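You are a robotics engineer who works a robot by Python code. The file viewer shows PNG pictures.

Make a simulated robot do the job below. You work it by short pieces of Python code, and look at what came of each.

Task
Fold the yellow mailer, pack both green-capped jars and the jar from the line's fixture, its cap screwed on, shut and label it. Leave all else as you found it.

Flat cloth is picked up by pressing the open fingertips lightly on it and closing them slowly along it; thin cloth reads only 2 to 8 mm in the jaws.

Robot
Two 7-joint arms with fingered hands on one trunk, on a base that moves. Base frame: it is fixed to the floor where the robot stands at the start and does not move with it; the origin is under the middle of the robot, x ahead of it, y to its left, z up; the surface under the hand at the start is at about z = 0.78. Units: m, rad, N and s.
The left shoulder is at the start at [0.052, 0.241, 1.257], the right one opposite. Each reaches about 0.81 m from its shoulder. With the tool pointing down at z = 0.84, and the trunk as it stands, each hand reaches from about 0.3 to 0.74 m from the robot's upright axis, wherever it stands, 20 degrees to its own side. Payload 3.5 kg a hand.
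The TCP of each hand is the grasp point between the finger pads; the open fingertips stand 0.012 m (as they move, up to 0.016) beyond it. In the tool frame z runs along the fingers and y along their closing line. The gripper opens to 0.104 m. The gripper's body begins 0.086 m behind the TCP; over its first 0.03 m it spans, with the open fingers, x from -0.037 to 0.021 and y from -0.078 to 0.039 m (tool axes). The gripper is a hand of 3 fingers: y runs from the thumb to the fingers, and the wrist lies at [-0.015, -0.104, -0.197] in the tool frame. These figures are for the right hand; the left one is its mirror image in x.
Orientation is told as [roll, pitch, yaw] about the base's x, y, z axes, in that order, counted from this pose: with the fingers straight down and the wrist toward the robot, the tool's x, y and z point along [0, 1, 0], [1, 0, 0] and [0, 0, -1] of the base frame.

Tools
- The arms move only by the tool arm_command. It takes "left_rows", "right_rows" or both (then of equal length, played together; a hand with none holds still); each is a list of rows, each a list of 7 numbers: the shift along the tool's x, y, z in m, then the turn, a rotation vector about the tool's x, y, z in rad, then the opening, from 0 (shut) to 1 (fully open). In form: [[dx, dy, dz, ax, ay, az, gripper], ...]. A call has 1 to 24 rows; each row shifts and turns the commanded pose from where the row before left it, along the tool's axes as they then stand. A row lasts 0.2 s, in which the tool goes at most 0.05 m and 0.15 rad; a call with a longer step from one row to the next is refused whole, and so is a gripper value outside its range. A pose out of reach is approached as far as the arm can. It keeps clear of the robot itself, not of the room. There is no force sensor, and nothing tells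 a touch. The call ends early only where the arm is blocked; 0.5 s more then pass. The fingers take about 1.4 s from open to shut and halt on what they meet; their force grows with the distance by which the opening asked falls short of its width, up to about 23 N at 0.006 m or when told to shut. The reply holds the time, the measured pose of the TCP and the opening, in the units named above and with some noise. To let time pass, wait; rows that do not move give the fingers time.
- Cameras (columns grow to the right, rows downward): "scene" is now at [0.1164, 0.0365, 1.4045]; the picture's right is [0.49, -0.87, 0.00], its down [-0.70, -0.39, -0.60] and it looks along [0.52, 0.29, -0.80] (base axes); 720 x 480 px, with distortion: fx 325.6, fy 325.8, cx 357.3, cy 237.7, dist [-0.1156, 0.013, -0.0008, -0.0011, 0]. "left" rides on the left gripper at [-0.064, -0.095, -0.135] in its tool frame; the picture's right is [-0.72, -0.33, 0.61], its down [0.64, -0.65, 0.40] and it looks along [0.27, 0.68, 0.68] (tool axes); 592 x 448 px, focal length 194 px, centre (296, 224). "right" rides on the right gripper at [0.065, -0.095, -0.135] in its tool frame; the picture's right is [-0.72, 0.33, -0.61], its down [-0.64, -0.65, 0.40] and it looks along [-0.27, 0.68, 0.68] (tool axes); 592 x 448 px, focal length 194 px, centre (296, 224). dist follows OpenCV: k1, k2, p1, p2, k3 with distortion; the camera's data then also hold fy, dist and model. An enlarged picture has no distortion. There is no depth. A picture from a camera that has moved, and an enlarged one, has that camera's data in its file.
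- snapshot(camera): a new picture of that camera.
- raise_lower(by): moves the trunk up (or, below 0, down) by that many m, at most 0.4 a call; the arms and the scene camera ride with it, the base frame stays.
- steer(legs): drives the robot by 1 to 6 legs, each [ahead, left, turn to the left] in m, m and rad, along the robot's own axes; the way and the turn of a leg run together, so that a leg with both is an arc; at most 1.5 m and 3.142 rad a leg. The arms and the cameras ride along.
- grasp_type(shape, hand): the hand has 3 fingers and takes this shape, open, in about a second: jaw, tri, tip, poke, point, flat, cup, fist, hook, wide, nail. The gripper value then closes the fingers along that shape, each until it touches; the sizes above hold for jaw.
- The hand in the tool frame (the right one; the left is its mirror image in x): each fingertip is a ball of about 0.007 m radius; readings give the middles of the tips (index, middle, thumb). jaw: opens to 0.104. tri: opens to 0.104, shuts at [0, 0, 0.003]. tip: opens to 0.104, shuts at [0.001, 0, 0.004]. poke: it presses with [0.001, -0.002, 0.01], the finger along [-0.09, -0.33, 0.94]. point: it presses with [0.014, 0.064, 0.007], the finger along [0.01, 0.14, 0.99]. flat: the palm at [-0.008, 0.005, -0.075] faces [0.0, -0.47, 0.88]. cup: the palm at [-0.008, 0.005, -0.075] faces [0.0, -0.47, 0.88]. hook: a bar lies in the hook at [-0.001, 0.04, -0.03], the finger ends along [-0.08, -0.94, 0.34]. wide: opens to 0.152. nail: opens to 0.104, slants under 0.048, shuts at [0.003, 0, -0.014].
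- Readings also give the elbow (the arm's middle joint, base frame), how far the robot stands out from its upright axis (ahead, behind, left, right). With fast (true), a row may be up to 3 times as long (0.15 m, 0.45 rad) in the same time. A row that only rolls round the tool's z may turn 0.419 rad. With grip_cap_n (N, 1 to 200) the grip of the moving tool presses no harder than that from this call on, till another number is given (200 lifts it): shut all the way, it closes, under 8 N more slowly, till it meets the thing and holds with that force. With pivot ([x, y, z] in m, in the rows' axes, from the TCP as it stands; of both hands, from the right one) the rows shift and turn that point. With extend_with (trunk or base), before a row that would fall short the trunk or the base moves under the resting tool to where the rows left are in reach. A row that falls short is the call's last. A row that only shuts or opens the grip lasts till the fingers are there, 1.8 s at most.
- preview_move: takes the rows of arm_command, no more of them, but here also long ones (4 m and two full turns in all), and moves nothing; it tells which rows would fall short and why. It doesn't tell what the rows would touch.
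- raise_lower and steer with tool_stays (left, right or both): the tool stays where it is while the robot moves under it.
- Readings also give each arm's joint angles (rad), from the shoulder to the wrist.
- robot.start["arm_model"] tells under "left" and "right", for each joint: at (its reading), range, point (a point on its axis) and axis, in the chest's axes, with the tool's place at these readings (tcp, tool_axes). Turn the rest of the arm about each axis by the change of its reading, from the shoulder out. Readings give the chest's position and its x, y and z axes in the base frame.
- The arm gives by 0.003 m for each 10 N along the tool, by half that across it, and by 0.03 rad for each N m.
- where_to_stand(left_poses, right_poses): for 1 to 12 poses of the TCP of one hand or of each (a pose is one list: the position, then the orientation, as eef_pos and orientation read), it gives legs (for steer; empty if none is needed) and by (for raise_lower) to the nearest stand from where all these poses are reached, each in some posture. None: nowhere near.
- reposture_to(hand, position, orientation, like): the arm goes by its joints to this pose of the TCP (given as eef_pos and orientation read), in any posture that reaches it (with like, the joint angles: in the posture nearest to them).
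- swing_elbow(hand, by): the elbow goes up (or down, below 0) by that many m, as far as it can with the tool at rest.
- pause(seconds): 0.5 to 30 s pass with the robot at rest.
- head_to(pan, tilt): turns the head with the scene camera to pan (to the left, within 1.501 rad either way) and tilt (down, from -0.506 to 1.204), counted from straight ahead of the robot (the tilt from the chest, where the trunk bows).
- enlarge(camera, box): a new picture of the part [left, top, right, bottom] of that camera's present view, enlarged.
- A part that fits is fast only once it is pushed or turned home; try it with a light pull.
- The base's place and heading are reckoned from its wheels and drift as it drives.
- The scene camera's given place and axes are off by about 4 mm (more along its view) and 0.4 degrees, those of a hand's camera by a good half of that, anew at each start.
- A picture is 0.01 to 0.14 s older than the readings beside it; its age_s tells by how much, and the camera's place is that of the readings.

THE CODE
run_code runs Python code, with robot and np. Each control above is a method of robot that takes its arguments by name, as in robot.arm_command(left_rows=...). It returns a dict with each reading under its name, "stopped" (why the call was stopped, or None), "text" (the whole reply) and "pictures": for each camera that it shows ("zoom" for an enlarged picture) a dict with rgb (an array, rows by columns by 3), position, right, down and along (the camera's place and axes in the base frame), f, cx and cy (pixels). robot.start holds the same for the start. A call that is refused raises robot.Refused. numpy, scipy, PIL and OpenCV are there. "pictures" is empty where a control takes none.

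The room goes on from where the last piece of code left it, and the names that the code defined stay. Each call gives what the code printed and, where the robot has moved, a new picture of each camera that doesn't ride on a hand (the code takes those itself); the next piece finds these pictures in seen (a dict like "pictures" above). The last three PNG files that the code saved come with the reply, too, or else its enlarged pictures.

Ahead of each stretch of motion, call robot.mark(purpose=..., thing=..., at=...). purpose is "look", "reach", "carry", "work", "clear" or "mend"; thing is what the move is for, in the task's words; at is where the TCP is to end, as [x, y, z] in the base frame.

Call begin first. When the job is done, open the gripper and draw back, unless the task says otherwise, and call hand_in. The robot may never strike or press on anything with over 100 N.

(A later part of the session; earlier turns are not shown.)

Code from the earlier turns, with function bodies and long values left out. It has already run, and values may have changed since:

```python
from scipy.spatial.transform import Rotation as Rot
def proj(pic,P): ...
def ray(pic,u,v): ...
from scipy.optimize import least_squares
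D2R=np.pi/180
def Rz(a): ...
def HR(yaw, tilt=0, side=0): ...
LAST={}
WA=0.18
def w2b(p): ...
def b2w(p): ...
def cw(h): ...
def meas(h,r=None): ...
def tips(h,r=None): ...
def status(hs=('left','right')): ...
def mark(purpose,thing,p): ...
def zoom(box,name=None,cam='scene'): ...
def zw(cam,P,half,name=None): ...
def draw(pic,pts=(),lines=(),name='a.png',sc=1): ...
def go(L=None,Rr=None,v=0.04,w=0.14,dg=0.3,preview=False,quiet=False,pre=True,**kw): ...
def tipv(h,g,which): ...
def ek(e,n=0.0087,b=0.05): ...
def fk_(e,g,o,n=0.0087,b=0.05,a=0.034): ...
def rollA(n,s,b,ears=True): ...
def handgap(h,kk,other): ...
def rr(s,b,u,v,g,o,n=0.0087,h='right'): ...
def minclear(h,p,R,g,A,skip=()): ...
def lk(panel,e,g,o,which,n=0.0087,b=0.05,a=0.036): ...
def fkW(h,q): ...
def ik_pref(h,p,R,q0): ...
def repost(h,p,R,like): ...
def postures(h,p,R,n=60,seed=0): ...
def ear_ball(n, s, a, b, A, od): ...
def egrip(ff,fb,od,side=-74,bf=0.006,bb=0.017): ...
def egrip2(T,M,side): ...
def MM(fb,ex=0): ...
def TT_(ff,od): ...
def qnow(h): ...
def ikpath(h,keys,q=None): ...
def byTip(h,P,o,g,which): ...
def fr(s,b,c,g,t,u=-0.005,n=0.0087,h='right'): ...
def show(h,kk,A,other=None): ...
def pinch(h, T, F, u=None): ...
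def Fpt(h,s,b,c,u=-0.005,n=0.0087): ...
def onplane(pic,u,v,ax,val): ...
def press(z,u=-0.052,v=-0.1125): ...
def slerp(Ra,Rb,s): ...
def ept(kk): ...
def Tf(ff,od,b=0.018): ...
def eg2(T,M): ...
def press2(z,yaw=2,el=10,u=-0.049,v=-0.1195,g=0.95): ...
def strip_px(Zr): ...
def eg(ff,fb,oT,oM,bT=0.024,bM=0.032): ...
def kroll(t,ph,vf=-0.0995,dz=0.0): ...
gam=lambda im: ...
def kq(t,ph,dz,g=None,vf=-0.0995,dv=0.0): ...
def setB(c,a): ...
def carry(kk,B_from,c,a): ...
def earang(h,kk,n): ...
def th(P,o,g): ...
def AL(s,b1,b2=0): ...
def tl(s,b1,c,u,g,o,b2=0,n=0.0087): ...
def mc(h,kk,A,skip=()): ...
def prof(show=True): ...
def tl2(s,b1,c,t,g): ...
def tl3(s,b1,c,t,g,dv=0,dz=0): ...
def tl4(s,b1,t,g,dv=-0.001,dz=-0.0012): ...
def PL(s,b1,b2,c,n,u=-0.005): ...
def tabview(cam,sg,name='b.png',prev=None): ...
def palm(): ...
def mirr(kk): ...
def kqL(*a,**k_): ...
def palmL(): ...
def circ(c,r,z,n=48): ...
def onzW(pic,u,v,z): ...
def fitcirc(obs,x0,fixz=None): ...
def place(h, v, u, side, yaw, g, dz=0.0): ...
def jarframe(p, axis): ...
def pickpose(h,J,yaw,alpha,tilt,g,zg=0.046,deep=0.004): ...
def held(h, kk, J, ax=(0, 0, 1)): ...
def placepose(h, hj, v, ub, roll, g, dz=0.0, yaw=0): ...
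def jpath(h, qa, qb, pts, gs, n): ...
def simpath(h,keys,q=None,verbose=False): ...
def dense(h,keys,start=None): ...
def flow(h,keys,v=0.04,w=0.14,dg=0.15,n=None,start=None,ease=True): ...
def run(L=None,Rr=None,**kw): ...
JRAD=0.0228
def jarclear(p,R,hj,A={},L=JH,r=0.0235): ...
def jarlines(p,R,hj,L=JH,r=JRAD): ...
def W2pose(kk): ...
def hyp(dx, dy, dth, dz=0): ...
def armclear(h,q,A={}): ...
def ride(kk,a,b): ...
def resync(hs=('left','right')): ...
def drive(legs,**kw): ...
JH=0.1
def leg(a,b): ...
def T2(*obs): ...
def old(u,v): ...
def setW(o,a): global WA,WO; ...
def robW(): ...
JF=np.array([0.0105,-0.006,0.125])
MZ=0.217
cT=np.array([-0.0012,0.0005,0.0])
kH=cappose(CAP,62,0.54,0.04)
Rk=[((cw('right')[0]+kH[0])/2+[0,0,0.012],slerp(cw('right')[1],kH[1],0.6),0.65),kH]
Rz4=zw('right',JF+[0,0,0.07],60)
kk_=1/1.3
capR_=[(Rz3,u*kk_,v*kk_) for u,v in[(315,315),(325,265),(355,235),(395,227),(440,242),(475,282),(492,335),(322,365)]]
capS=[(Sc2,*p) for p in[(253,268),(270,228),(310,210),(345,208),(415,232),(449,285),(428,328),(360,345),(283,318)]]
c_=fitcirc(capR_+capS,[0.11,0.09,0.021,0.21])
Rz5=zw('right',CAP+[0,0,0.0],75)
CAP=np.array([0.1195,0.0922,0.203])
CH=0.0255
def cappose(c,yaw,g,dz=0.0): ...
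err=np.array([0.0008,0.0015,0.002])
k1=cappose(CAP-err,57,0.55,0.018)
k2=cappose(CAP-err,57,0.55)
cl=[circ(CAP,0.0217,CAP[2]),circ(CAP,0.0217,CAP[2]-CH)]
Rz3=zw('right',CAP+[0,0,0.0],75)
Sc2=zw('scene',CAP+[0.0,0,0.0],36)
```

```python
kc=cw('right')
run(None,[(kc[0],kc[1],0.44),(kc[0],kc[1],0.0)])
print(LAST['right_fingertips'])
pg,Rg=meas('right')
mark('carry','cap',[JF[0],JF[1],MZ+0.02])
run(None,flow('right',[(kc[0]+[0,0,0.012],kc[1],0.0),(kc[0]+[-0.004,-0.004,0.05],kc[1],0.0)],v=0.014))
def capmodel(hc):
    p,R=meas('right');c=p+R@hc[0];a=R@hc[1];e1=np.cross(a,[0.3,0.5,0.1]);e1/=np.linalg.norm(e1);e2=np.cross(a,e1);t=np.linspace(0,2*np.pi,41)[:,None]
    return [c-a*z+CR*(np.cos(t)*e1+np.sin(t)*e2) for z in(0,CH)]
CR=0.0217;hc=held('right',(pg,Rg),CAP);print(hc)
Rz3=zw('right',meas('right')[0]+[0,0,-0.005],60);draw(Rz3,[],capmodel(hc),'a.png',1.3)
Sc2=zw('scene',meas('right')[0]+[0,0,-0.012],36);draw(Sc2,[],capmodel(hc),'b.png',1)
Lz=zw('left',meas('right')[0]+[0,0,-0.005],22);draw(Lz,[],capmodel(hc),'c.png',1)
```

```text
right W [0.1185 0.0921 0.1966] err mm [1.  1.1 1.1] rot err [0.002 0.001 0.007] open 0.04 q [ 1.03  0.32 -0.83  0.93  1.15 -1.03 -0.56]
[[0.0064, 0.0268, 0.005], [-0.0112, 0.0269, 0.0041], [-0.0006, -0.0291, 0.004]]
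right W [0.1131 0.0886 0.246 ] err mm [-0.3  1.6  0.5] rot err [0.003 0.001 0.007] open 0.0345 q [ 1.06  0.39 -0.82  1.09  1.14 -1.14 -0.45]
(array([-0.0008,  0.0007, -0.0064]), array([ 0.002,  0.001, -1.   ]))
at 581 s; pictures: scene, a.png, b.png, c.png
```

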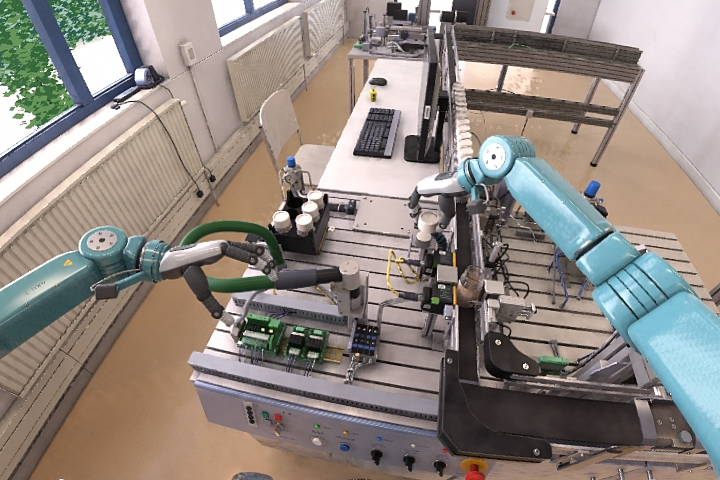

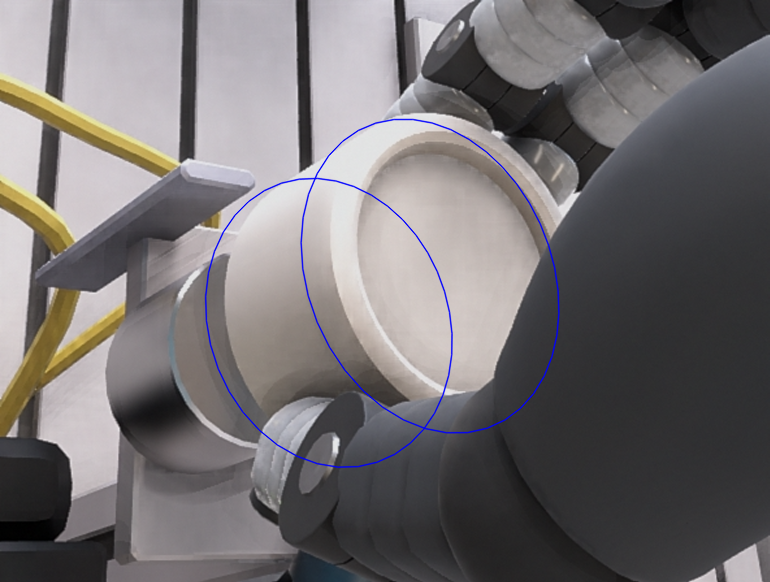

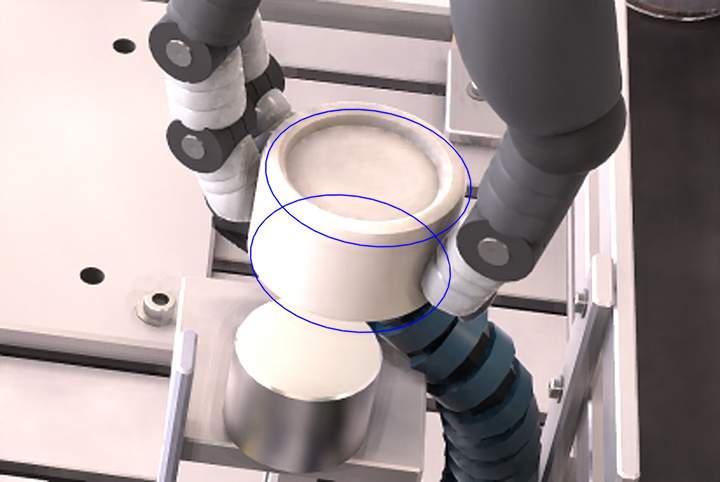

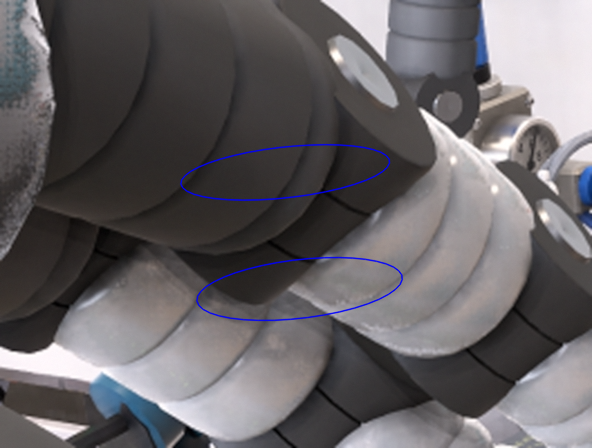

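```python
def raycirc(pic,u,v,c,a,r):
    o,d=ray(pic,u,v);o=b2w(o);d=Rz(-WA)@d;e1=np.cross(a,[0.3,0.5,0.1]);e1/=np.linalg.norm(e1);e2=np.cross(a,e1)
    t=np.linspace(0,2*np.pi,1441)[:,None];P=c+r*(np.cos(t)*e1+np.sin(t)*e2)-o;D=np.linalg.norm(P-(P@d)[:,None]*d,axis=1)
    X=o+d*((c-o)@a)/(d@a);return D.min()*np.sign(np.linalg.norm(X-c)-r)*1000
def fitcap(top,bot,c0,rt=0.0212,rb=0.0217,H=CH):
    def un(x): a=np.array([x[3],x[4],1.]);return x[:3],a/np.linalg.norm(a)
    def f(x):
        c,a=un(x);return [raycirc(p,u,v,c,a,rt) for p,u,v in top]+[raycirc(p,u,v,c-a*H,a,rb) for p,u,v in bot]
    s=least_squares(f,np.r_[c0,0,0],x_scale=[.001,.001,.001,.03,.03],diff_step=None,method='lm',jac='3-point') if False else least_squares(lambda y:f(np.r_[c0+y[:3]*0.001,y[3:]*0.03]),np.zeros(5),diff_step=None,jac=lambda y:np.array([(np.array(f(np.r_[c0+(y+e)[:3]*0.001,(y+e)[3:]*0.03]))-np.array(f(np.r_[c0+(y-e)[:3]*0.001,(y-e)[3:]*0.03])))/0.2 for e in np.eye(5)*0.1]).T)
    c,a=un(np.r_[c0+s.x[:3]*0.001,s.x[3:]*0.03]);print(np.round(c,4),'axis',np.round(a,3),'tilt %.1f'%np.degrees(np.arccos(a[2])),np.round(s.fun,1));return c,a
sc=lambda pic,pts,s=1:[(pic,u/s,v/s) for u,v in pts]
top=sc(Rz3,[(331,240),(340,185),(375,135),(430,113),(490,135),(545,195),(345,310),(385,370)],1.3)+sc(Sc2,[(264,165),(290,122),(355,102),(425,122),(467,175),(440,220),(365,235),(290,212)])
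bot=sc(Rz3,[(226,290),(232,245),(258,203),(240,365),(262,408)],1.3)+sc(Sc2,[(248,250),(275,298),(330,320),(370,321),(415,307)])
p,R=meas('right');c,a=fitcap(top,bot,p+R@hc[0])
fitcap(top[:8],bot[:5],p+R@hc[0]);fitcap(top[8:],bot[5:],p+R@hc[0])
hc=held('right',(p,R),c,a);print(hc,LAST['right_fingertips'])
draw(Rz3,[],capmodel(hc),'a.png',1.3);draw(Sc2,[],capmodel(hc),'b.png',1)
```

```text
[0.1172 0.0899 0.2526] axis [0.009 0.005 1.   ] tilt 0.6 [-0.6 -0.7 -0.5  0.7  0.8  0.8 -0.4 -0.6 -0.1 -1.2 -0.1 -0.1  0.8  0.7  0.5  1.1 -0.2  0.2  0.1 -0.1  0.3 -0.3  0.7  0.3 -0.  -0.3]
[0.1157 0.0887 0.2558] axis [ 0.026 -0.003  1.   ] tilt 1.5 [ 0.2 -0.1 -0.3  0.3  0.1 -0.1  0.2 -0.3 -0.1  0.1 -0.1 -0.1  0.2]
[0.1187 0.0894 0.2506] axis [-0.013  0.019  1.   ] tilt 1.3 [-0.1 -0.6  0.1 -0.   0.7  0.2 -0.4  0.5  0.2  0.6  0.  -0.4 -0.7]
(array([-0.0027,  0.0033, -0.0066]), array([-0.0031,  0.0109, -0.9999])) [[0.006, 0.0247, 0.0039], [-0.0112, 0.024, 0.004], [-0.0009, -0.0254, 0.0028]]
at 581 s; pictures: a.png, b.png
```

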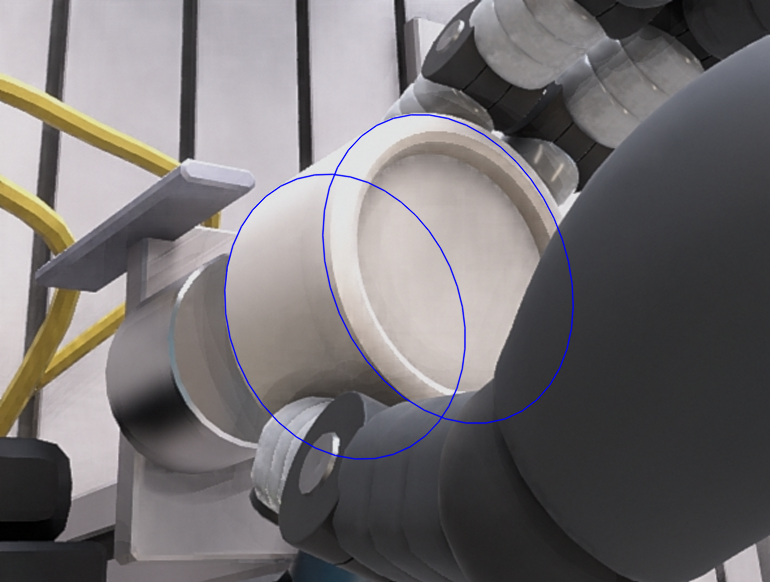

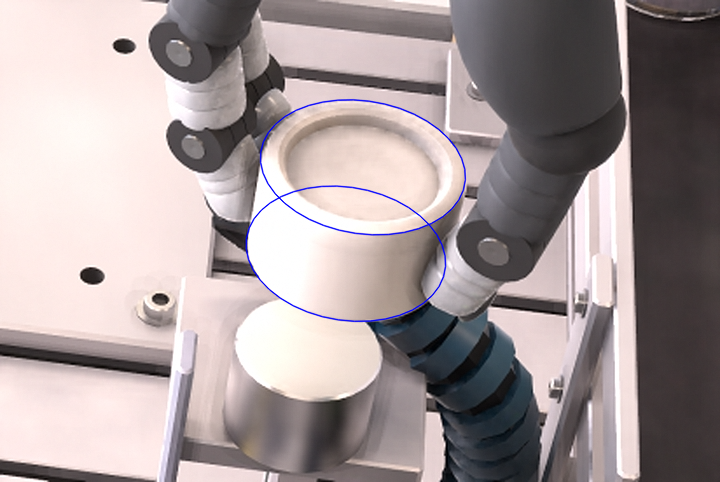

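```python
hc=(np.array([-0.0015,0.0005,-0.010]),np.array([0,0,-1.]))
def onjar(yaw,zb,g=0.0,c=None):
    # zb: height of the cap's lower rim over the mouth
    c=JF if c is None else c;R=HR(yaw);return (np.array([c[0],c[1],MZ+zb+CH])-R@hc[0],R,g)
kH=onjar(125,0.010)
Rk=[((cw('right')[0]+kH[0])/2+[0,0,0.014],HR(92),0.0),(kH[0]+[0.004,0.004,0.007],HR(121),0.0),kH]
simpath('right',Rk+[onjar(125,-0.018)],verbose=True)
run(None,flow('right',Rk,v=0.03))
jl=lambda:[circ(JF,0.0236,JF[2]+0.067),circ(JF,0.0188,MZ)]
Pm=np.array([JF[0],JF[1],MZ+0.008])
Rz3=zw('right',Pm,56);draw(Rz3,[],capmodel(hc)+jl(),'a.png',1.3)
Sc2=zw('scene',Pm,34);draw(Sc2,[],capmodel(hc)+jl(),'b.png',1)
Lz=zw('left',Pm,22);draw(Lz,[],capmodel(hc)+jl(),'c.png',1.3)
```

```text
[0.061 0.04  0.258] [ 1.1   0.51 -0.85  1.06  1.54 -1.41 -1.12] 0.0000 0.60
[ 0.014 -0.003  0.25 ] [ 1.16  0.59 -1.02  1.05  1.75 -1.63 -1.58] 0.0000 0.38
[ 0.01  -0.007  0.242] [ 1.2   0.59 -1.13  1.03  1.82 -1.62 -1.66] 0.0000 0.39
[ 0.01  -0.007  0.214] [ 1.17  0.57 -1.17  0.97  1.82 -1.57 -1.72] 0.0000 0.43
margin 0.38 err 0.0000 maxstep 0.66 end [ 1.17  0.57 -1.17  0.97  1.82 -1.57 -1.72]
right W [ 0.0092 -0.0054  0.2423] err mm [-0.3  1.8 -0.2] rot err [ 0.003 -0.001  0.004] open 0.0345 q [ 1.08  0.52 -0.84  1.03  1.6  -1.75 -1.65]
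at 583 s; pictures: scene, a.png, b.png, c.png
```

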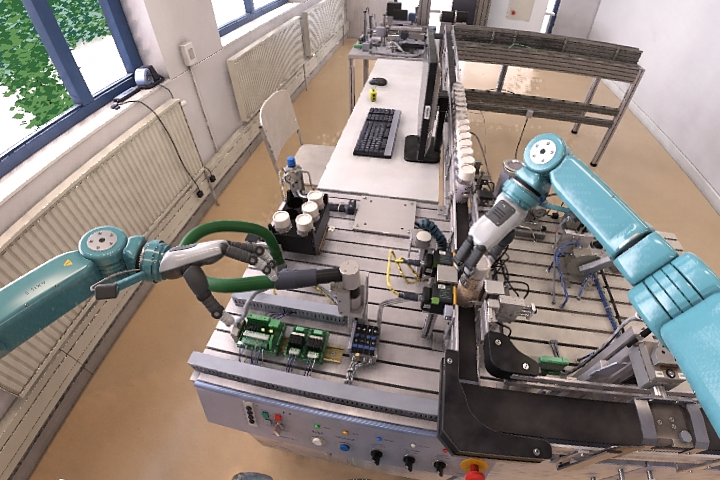

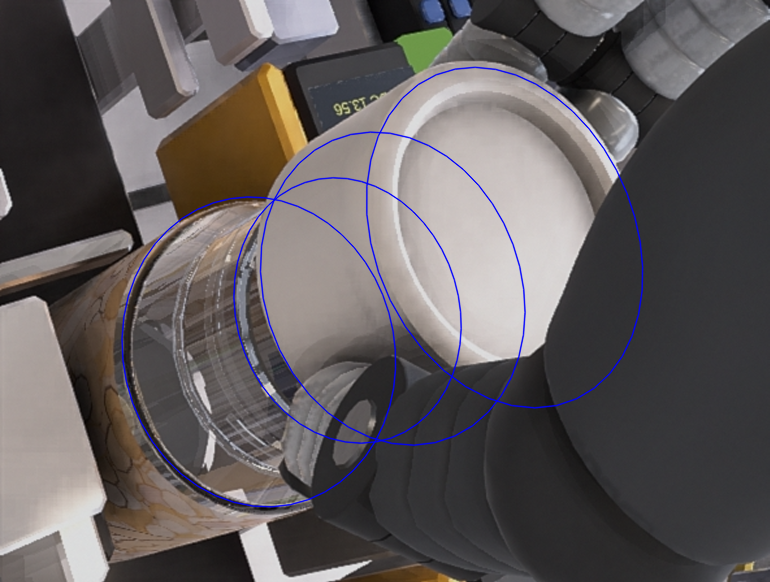

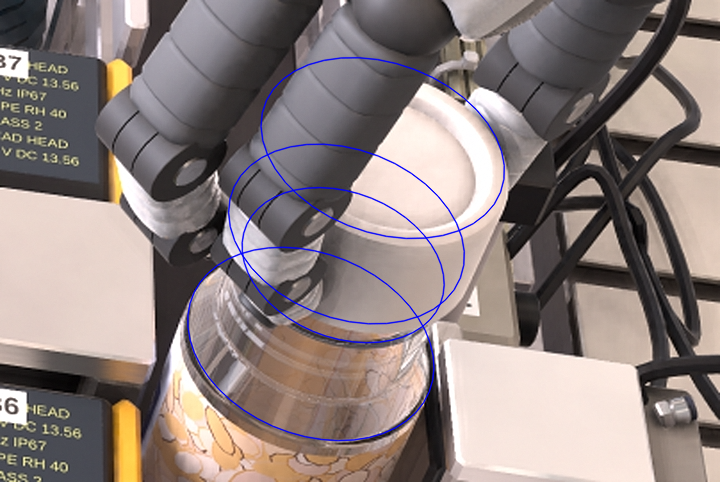

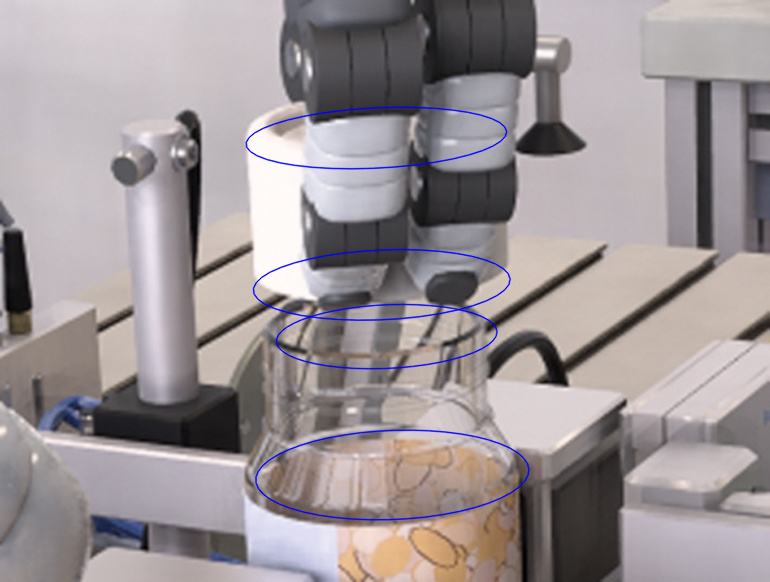

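```python
JC=np.array([JF[0]+0.0008,JF[1]-0.0008])
mark('work','cap',onjar(125,-0.012,c=JC)[0])
run(None,[onjar(125,z,c=JC) for z in(0.005,0.001,-0.002,-0.005,-0.008,-0.010)])
print('rim over mouth',(meas('right')[0]+meas('right')[1]@hc[0])[2]-CH-MZ,LAST['right_fingertips'])
Pm=np.array([JF[0],JF[1],MZ-0.004])
Rz3=zw('right',Pm,56);draw(Rz3,[],capmodel(hc)+jl()[:1],'a.png',1.3)
Sc2=zw('scene',Pm,34);draw(Sc2,[],capmodel(hc)+jl()[:1],'b.png',1)
Lz=zw('left',Pm,22);draw(Lz,[],capmodel(hc)+jl()[:1],'c.png',1.3)
```

```text
right W [ 0.0092 -0.0057  0.2238] err mm [-1.2  2.3  1.3] rot err [ 0.003 -0.     0.003] open 0.0345 q [ 1.06  0.51 -0.85  0.98  1.58 -1.72 -1.69]
rim over mouth -0.00869604000861332 [[0.006, 0.0247, 0.0039], [-0.0106, 0.0253, 0.0028], [-0.0002, -0.0259, 0.0032]]
at 585 s; pictures: scene, a.png, b.png, c.png
```

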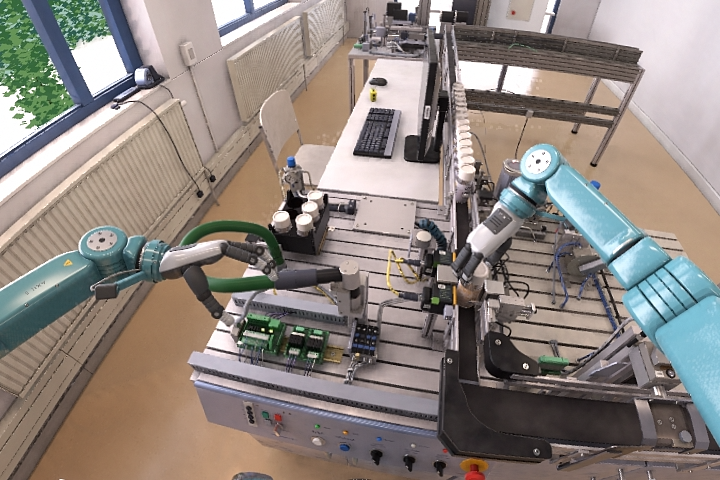

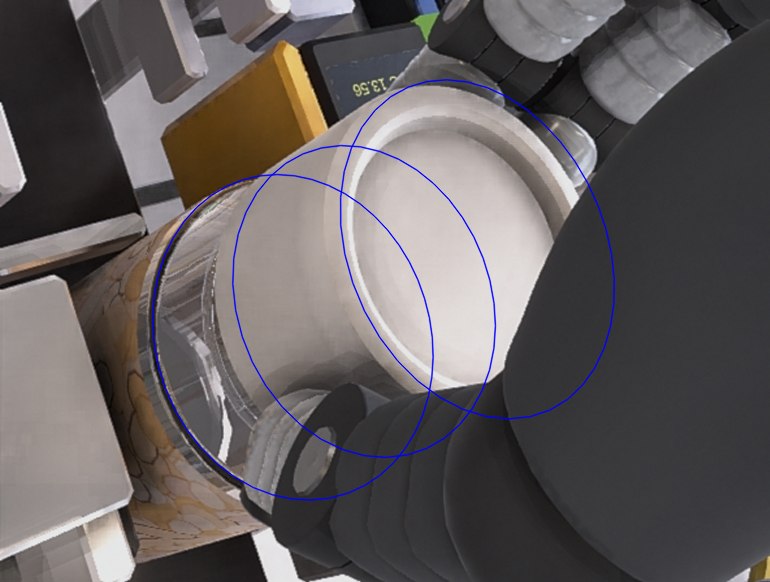

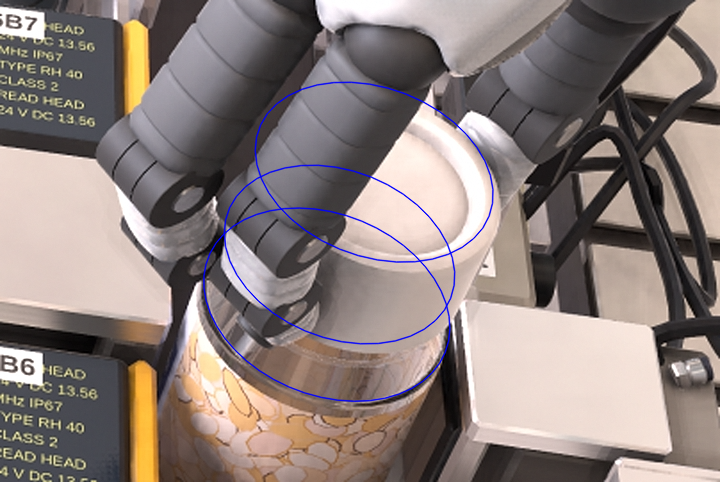

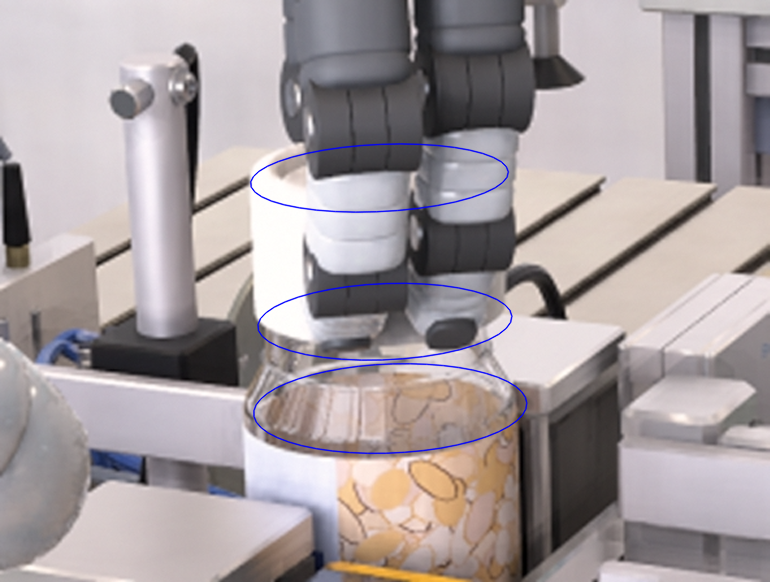

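```python
import inspect
print(status() if callable(status) else None)
```

```text
left W [-0.147   0.3698  0.2951] err mm [1.3 0.6 0.2] rot err [-0.002 -0.001  0.002] open 0.0825 q [ 0.7   1.03 -0.93  1.65 -0.67  0.97  2.3 ]
right W [ 0.0092 -0.0057  0.2238] err mm [-1.2  2.3  1.3] rot err [ 0.003 -0.     0.003] open 0.0345 q [ 1.06  0.51 -0.85  0.98  1.58 -1.72 -1.69]
None
at 585 s; pictures: none, as the robot has not moved
```

```python
PJ=np.array([JC[0],JC[1],0.19])
z0=zw('left',PJ,30,'j_left0')
z1=zw('scene',PJ,45,'j_scene0')
print(hc, CH, MZ, JC)
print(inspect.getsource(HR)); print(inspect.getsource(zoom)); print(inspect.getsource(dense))
```

```text
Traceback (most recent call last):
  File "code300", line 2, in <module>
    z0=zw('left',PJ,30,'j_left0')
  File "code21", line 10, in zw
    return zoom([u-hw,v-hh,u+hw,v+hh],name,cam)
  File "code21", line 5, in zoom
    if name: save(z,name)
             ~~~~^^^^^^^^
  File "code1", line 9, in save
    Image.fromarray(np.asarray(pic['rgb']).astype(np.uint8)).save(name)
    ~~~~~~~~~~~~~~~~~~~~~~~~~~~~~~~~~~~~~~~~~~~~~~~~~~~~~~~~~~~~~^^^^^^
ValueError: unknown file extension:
at 585 s; pictures: 1323_zoom.png
```

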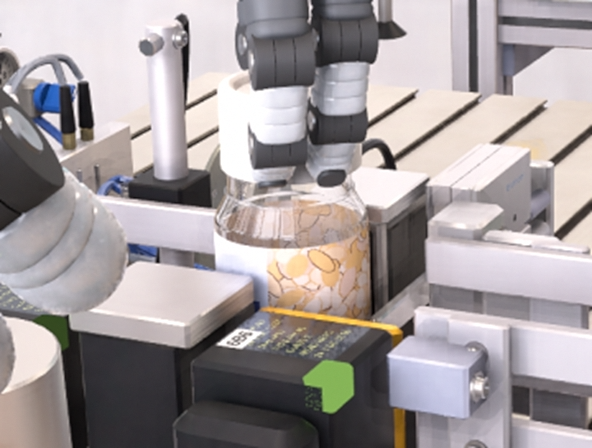

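```python
z1=zw('scene',PJ,45,'j_scene0.png')
print(hc, CH, MZ, JC)
for k in LAST:
    if k.startswith('right'): print(k,LAST[k])
```

```text
(array([-0.0015,  0.0005, -0.01  ]), array([ 0.,  0., -1.])) 0.0255 0.217 [ 0.0113 -0.0068]
right_eef_pos [-1.028, -0.7209, 1.0038]
right_orientation [-0.002, -0.002, -0.777]
right_opening 0.0345
right_shape jaw
right_fingertips [[0.006, 0.0247, 0.0039], [-0.0106, 0.0253, 0.0028], [-0.0002, -0.0259, 0.0032]]
right_joint angles [1.058, 0.508, -0.846, 0.984, 1.581, -1.723, -1.693]
right_elbow [-0.8716, -0.5151, 1.2023]
right joints allow a turn about the tool's z of [2.967, -1.396]
at 585 s; pictures: j_scene0.png
```

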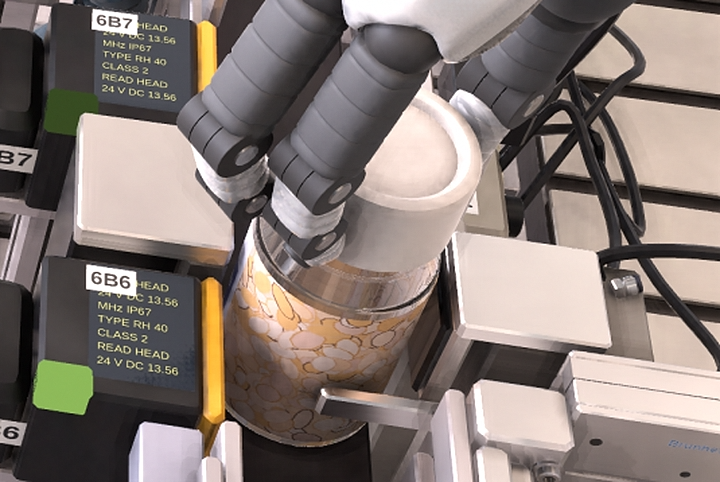

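```python
k=onjar(125,-0.0135,c=JC)
mark('work','cap of the jar in the fixture',k[0])
r=go(None,[k],v=0.004)
z0=zw('left',PJ,26,'j_left1.png')
```

```text
right W [ 0.011  -0.0082  0.2196] err mm [ 0.6 -0.1  0.6] rot err [ 0.003 -0.     0.003] open 0.0345 q [ 1.05  0.5  -0.85  0.98  1.58 -1.72 -1.7 ]
at 585 s; pictures: scene, j_left1.png
```

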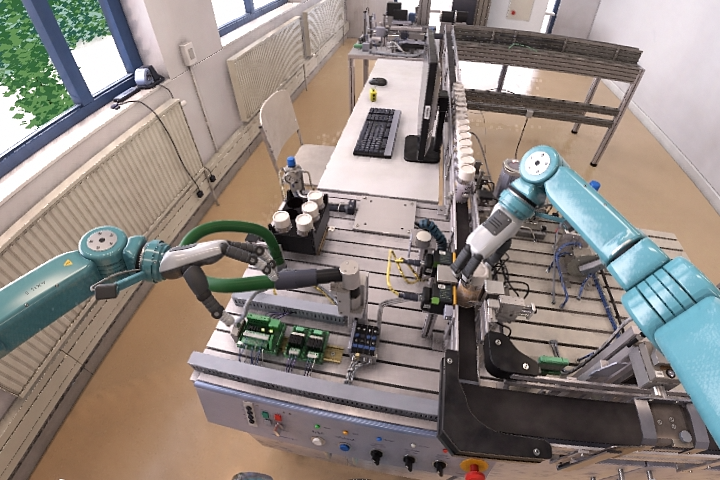

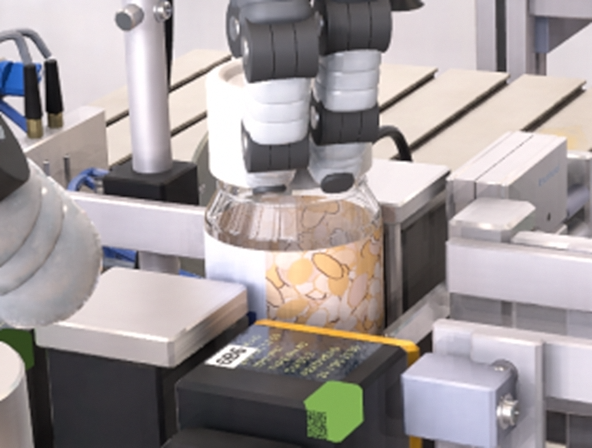

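```python
k=onjar(125,-0.017,c=JC)
mark('work','cap of the jar in the fixture',k[0])
r=go(None,[k],v=0.004)
z0=zw('left',PJ,26,'j_left1.png');print(LAST['right_fingertips'])
```

```text
right W [ 0.0119 -0.0068  0.2184] err mm [1.6 1.2 2.9] rot err [ 0.002 -0.001  0.003] open 0.0345 q [ 1.05  0.5  -0.85  0.97  1.58 -1.72 -1.71]
[[0.006, 0.0247, 0.0039], [-0.0106, 0.0253, 0.0028], [-0.0002, -0.0259, 0.0032]]
at 586 s; pictures: scene, j_left1.png
```

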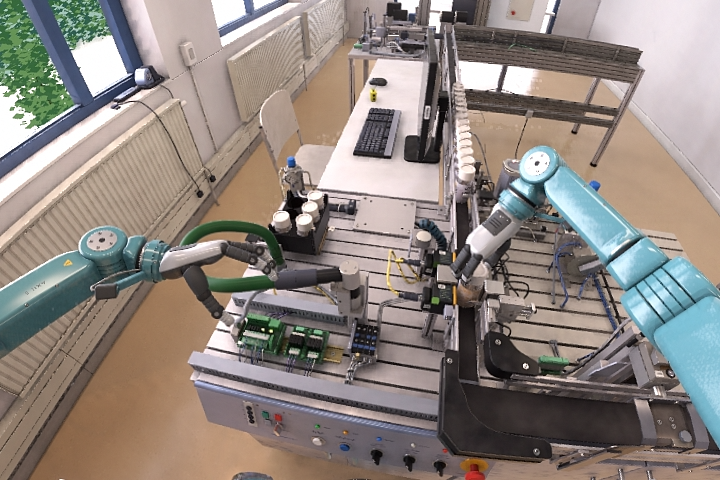

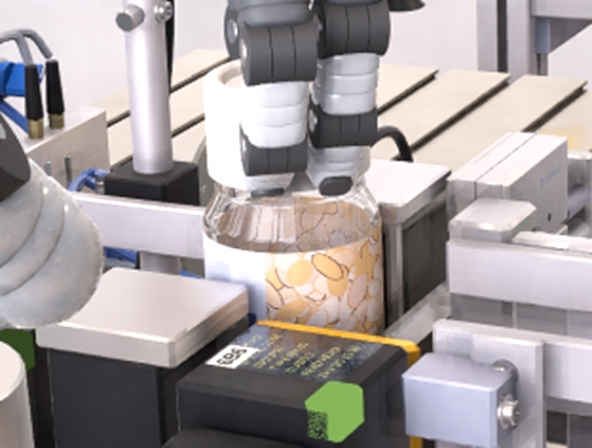

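```python
ks=[onjar(y,-0.017-0.0008*(125-y)/80,c=JC) for y in np.linspace(125,45,11)[1:]]
mark('work','cap of the jar in the fixture',ks[-1][0])
r=run(None,ks)
z0=zw('left',PJ,26,'j_left1.png');print(LAST['right_fingertips'])
```

```text
right W [ 0.01   -0.0048  0.2188] err mm [0.1 1.3 4.1] rot err [ 0.006 -0.008  0.003] open 0.0345 q [ 0.64  0.81 -0.69  1.79  0.98 -1.09 -0.  ]
[[0.006, 0.0247, 0.0039], [-0.0106, 0.0253, 0.0028], [-0.0012, -0.026, 0.003]]
at 588 s; pictures: scene, j_left1.png
```

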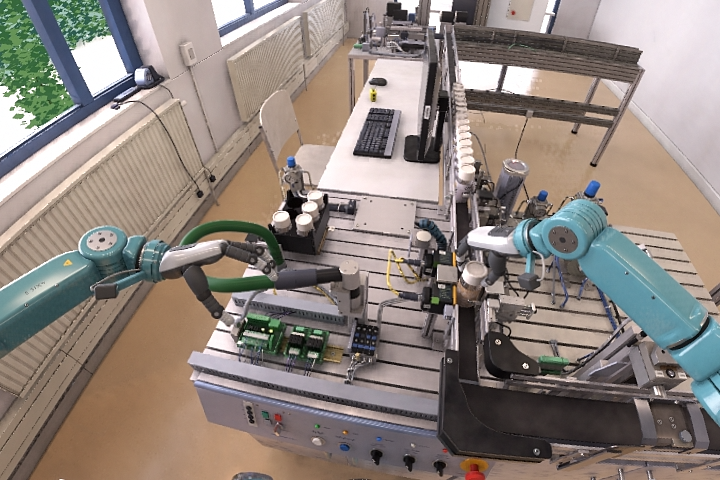

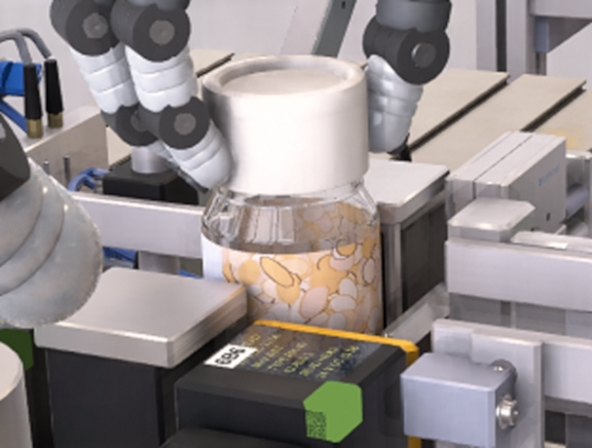

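```python
ks=[onjar(y,-0.0178-0.0004*(45-y)/40,c=JC) for y in np.linspace(45,5,6)[1:]]
mark('work','cap of the jar in the fixture',ks[-1][0])
r=run(None,ks)
z0=zw('left',PJ,26,'j_left1.png');print(LAST['right_fingertips'])
z1=zw('scene',PJ,45,'j_scene0.png')
```

```text
right W [ 0.0103 -0.0042  0.218 ] err mm [-0.4  1.1  3.7] rot err [ 0.003 -0.009  0.006] open 0.0345 q [ 0.56  0.65 -0.66  1.94  0.39 -1.43  0.8 ]
[[0.006, 0.0247, 0.0039], [-0.0106, 0.0253, 0.0028], [-0.0001, -0.0249, 0.0031]]
at 590 s; pictures: scene, j_left1.png, j_scene0.png
```

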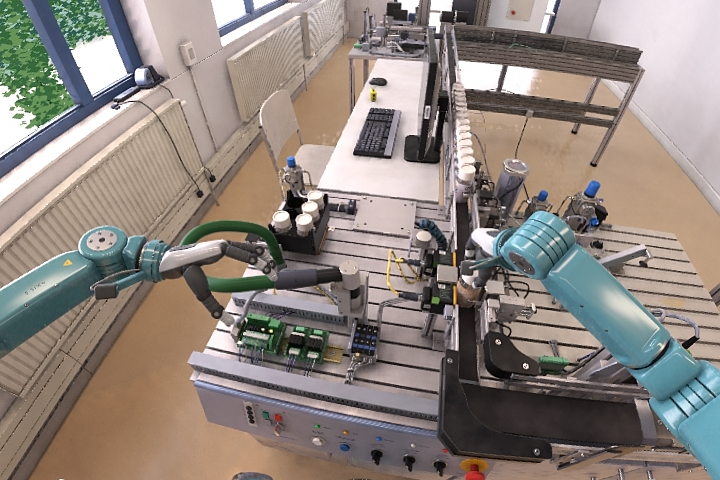

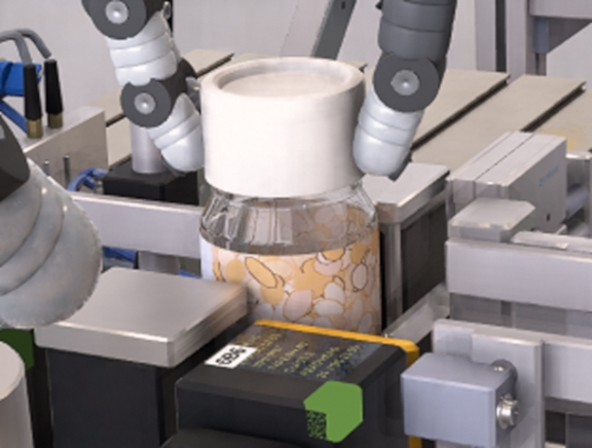

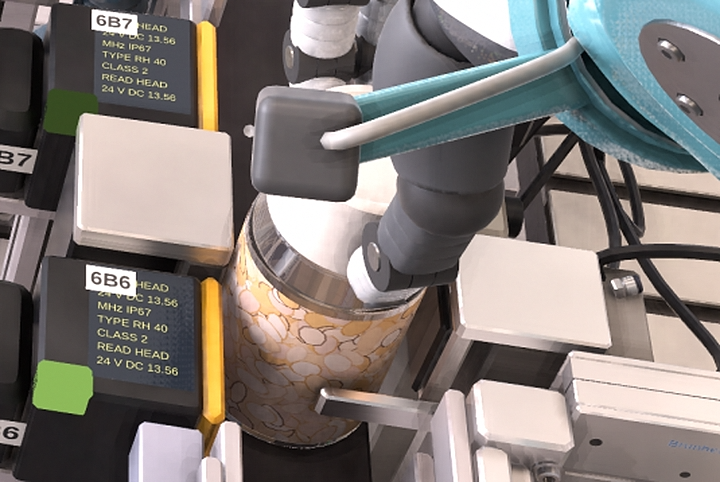

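```python
ks=[onjar(y,-0.0182-0.0004*(5-y)/40,c=JC) for y in np.linspace(5,-35,6)[1:]]
mark('work','cap of the jar in the fixture',ks[-1][0])
r=run(None,ks)
z0=zw('left',PJ,26,'j_left1.png');print(LAST['right_fingertips'])
z1=zoom([230,380,530,480],'panel.png')
```

```text
right W [ 0.0131 -0.0037  0.2182] err mm [1.4 1.6 4.3] rot err [ 0.004 -0.013 -0.001] open 0.0345 q [ 0.61  0.39 -0.67  1.82  0.   -1.87  1.3 ]
[[0.006, 0.0247, 0.0039], [-0.0106, 0.0253, 0.0028], [-0.0001, -0.0249, 0.0031]]
at 591 s; pictures: scene, j_left1.png, panel.png
```

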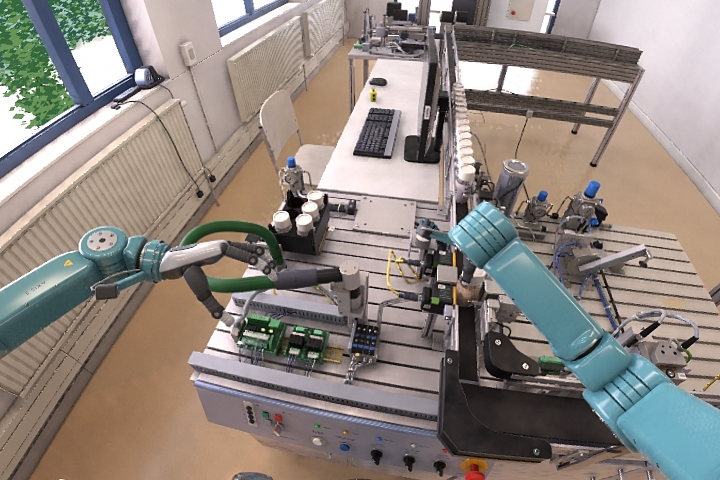

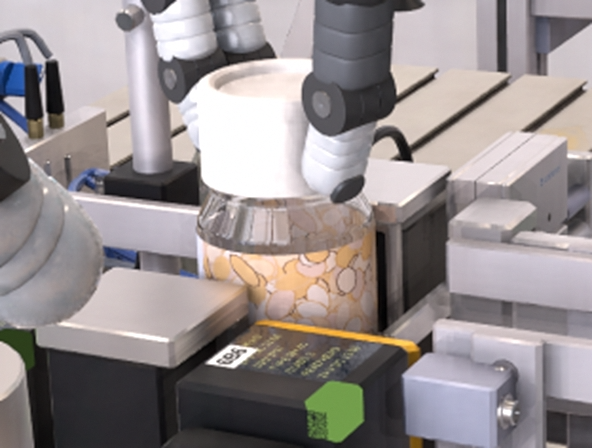

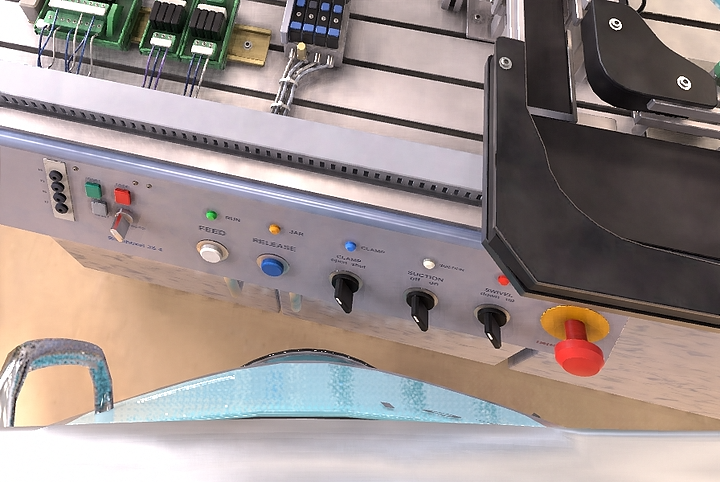

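```python
JC=np.array([0.0118,-0.0062])
zb=-0.0150
ks=[onjar(-35,zb,0.55,c=JC)]
mark('work','cap of the jar in the fixture',onjar(125,zb,c=JC)[0])
rows=[onjar(-35,-0.0165,0.45,c=JC),onjar(-35,zb,0.55,c=JC),onjar(-35,zb,0.55,c=JC)]+[onjar(y,zb,0.55,c=JC) for y in np.linspace(-35,125,20)[1:]]
r=run(None,rows)
z0=zw('left',PJ,26,'j_left1.png');print(LAST['right_fingertips'])
```

```text
right W [ 0.0107 -0.0069  0.2175] err mm [-0.2  0.5  0. ] rot err [-0.002 -0.002  0.005] open 0.0558 q [ 1.06  0.5  -0.86  0.97  1.58 -1.71 -1.7 ]
[[0.0061, 0.0351, 0.0038], [-0.0113, 0.0358, 0.004], [-0.0003, -0.0366, 0.003]]
at 596 s; pictures: scene, j_left1.png
```

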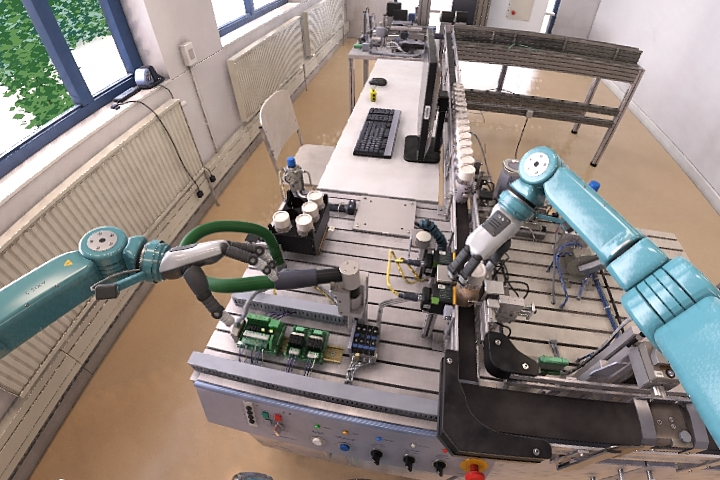

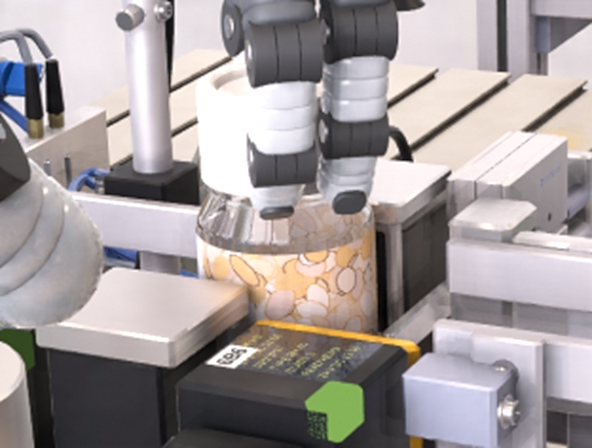

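```python
mark('work','cap of the jar in the fixture',onjar(45,-0.0185,c=JC)[0])
r=run(None,[onjar(125,zb,0.0,c=JC)]);print(LAST['right_fingertips'])
z0=zw('left',PJ,26,'j_left0.png')
ks=[onjar(y,max(-0.0185,zb-0.0035*(125-y)/16)-0.0005*(125-y)/80,c=JC) for y in np.linspace(125,45,11)[1:]]
r=run(None,ks)
z0=zw('left',PJ,26,'j_left1.png');print(LAST['right_fingertips'])
```

```text
right W [ 0.0108 -0.0066  0.2174] err mm [-0.   0.8 -0.1] rot err [-0.    -0.003  0.003] open 0.0374 q [ 1.05  0.5  -0.86  0.97  1.58 -1.71 -1.7 ]
[[0.0061, 0.0249, 0.0041], [-0.0102, 0.0256, 0.003], [-0.0003, -0.0269, 0.0034]]
right W [ 0.0114 -0.0037  0.2167] err mm [1.  1.8 3.2] rot err [0.004 0.    0.001] open 0.035 q [ 0.66  0.81 -0.72  1.78  0.99 -1.08  0.01]
[[0.006, 0.0237, 0.004], [-0.0109, 0.0247, 0.0027], [-0.0002, -0.0248, 0.002]]
at 600 s; pictures: scene, j_left0.png, j_left1.png
```

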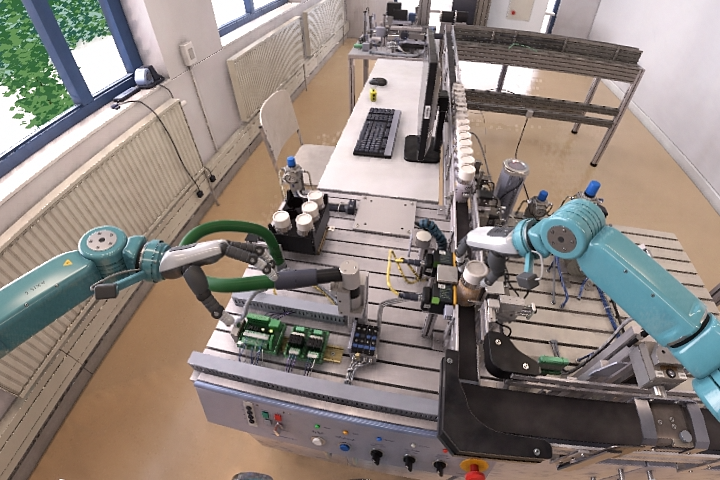

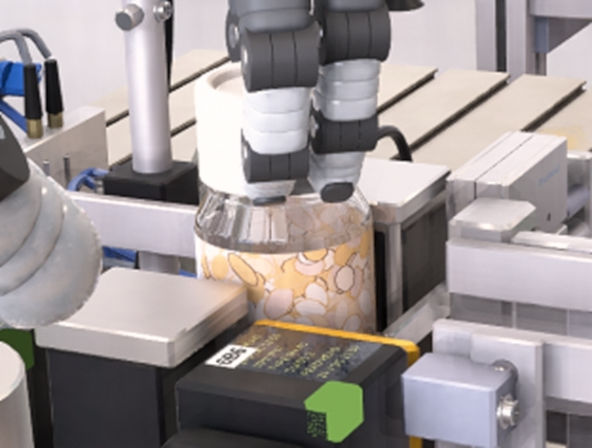

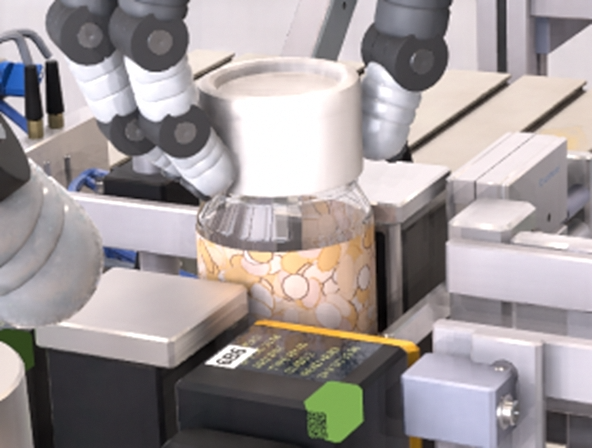

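```python
ks=[onjar(y,-0.019-0.0007*(45-y)/80,c=JC) for y in np.linspace(45,-35,11)[1:]]
mark('work','cap of the jar in the fixture',ks[-1][0])
r=run(None,ks)
z0=zw('left',PJ,26,'j_left1.png');print(LAST['right_fingertips'])
```

```text
right W [ 0.0128 -0.0022  0.2171] err mm [0.5 2.5 4.3] rot err [ 0.004 -0.009  0.002] open 0.035 q [ 0.62  0.4  -0.7   1.81  0.02 -1.87  1.32]
[[0.006, 0.0237, 0.004], [-0.0109, 0.0247, 0.0027], [-0.0002, -0.0248, 0.002]]
at 602 s; pictures: scene, j_left1.png
```

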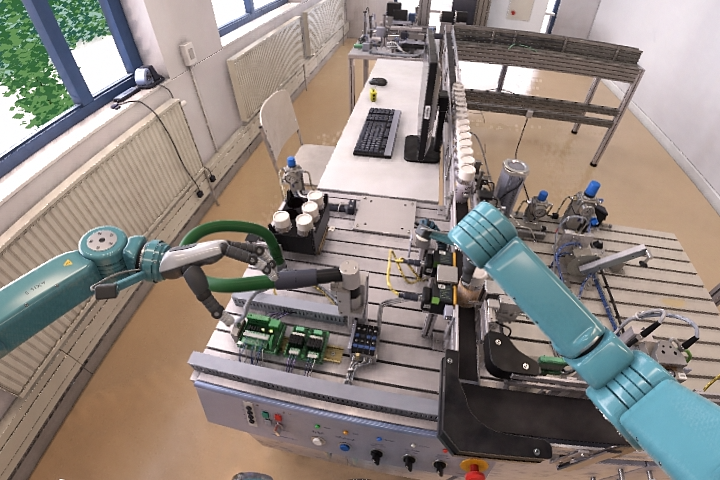

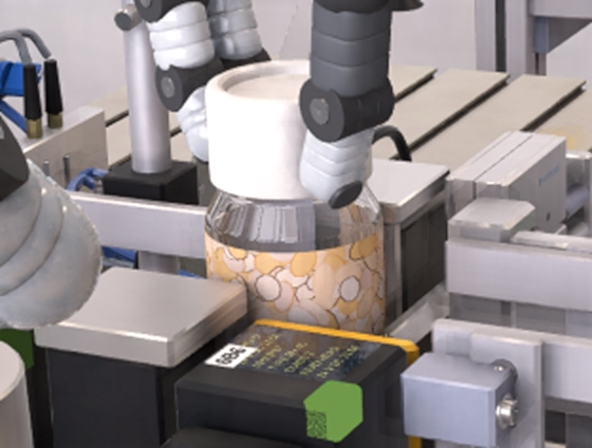

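```python
print(cw('left')); print(JH,JRAD)
kk=pickpose('left',[0,0,0],5,70,0,0.8);print(kk, Rot.from_matrix(cw('left')[1].T@kk[1]).magnitude()/D2R)
```

```text
(array([-0.1483,  0.3692,  0.2949]), array([[ 0.6866,  0.6849, -0.2439],
       [ 0.3456, -0.6026, -0.7193],
       [-0.6396,  0.4096, -0.6505]]), np.float64(0.8))
0.1 0.0228
(array([ 0.0003, -0.004 ,  0.046 ]), array([[-0.0298,  0.9962,  0.0819],
       [ 0.3407,  0.0872, -0.9361],
       [-0.9397,  0.    , -0.342 ]]), 0.8) 52.98826764088456
at 602 s; pictures: none, as the robot has not moved
```

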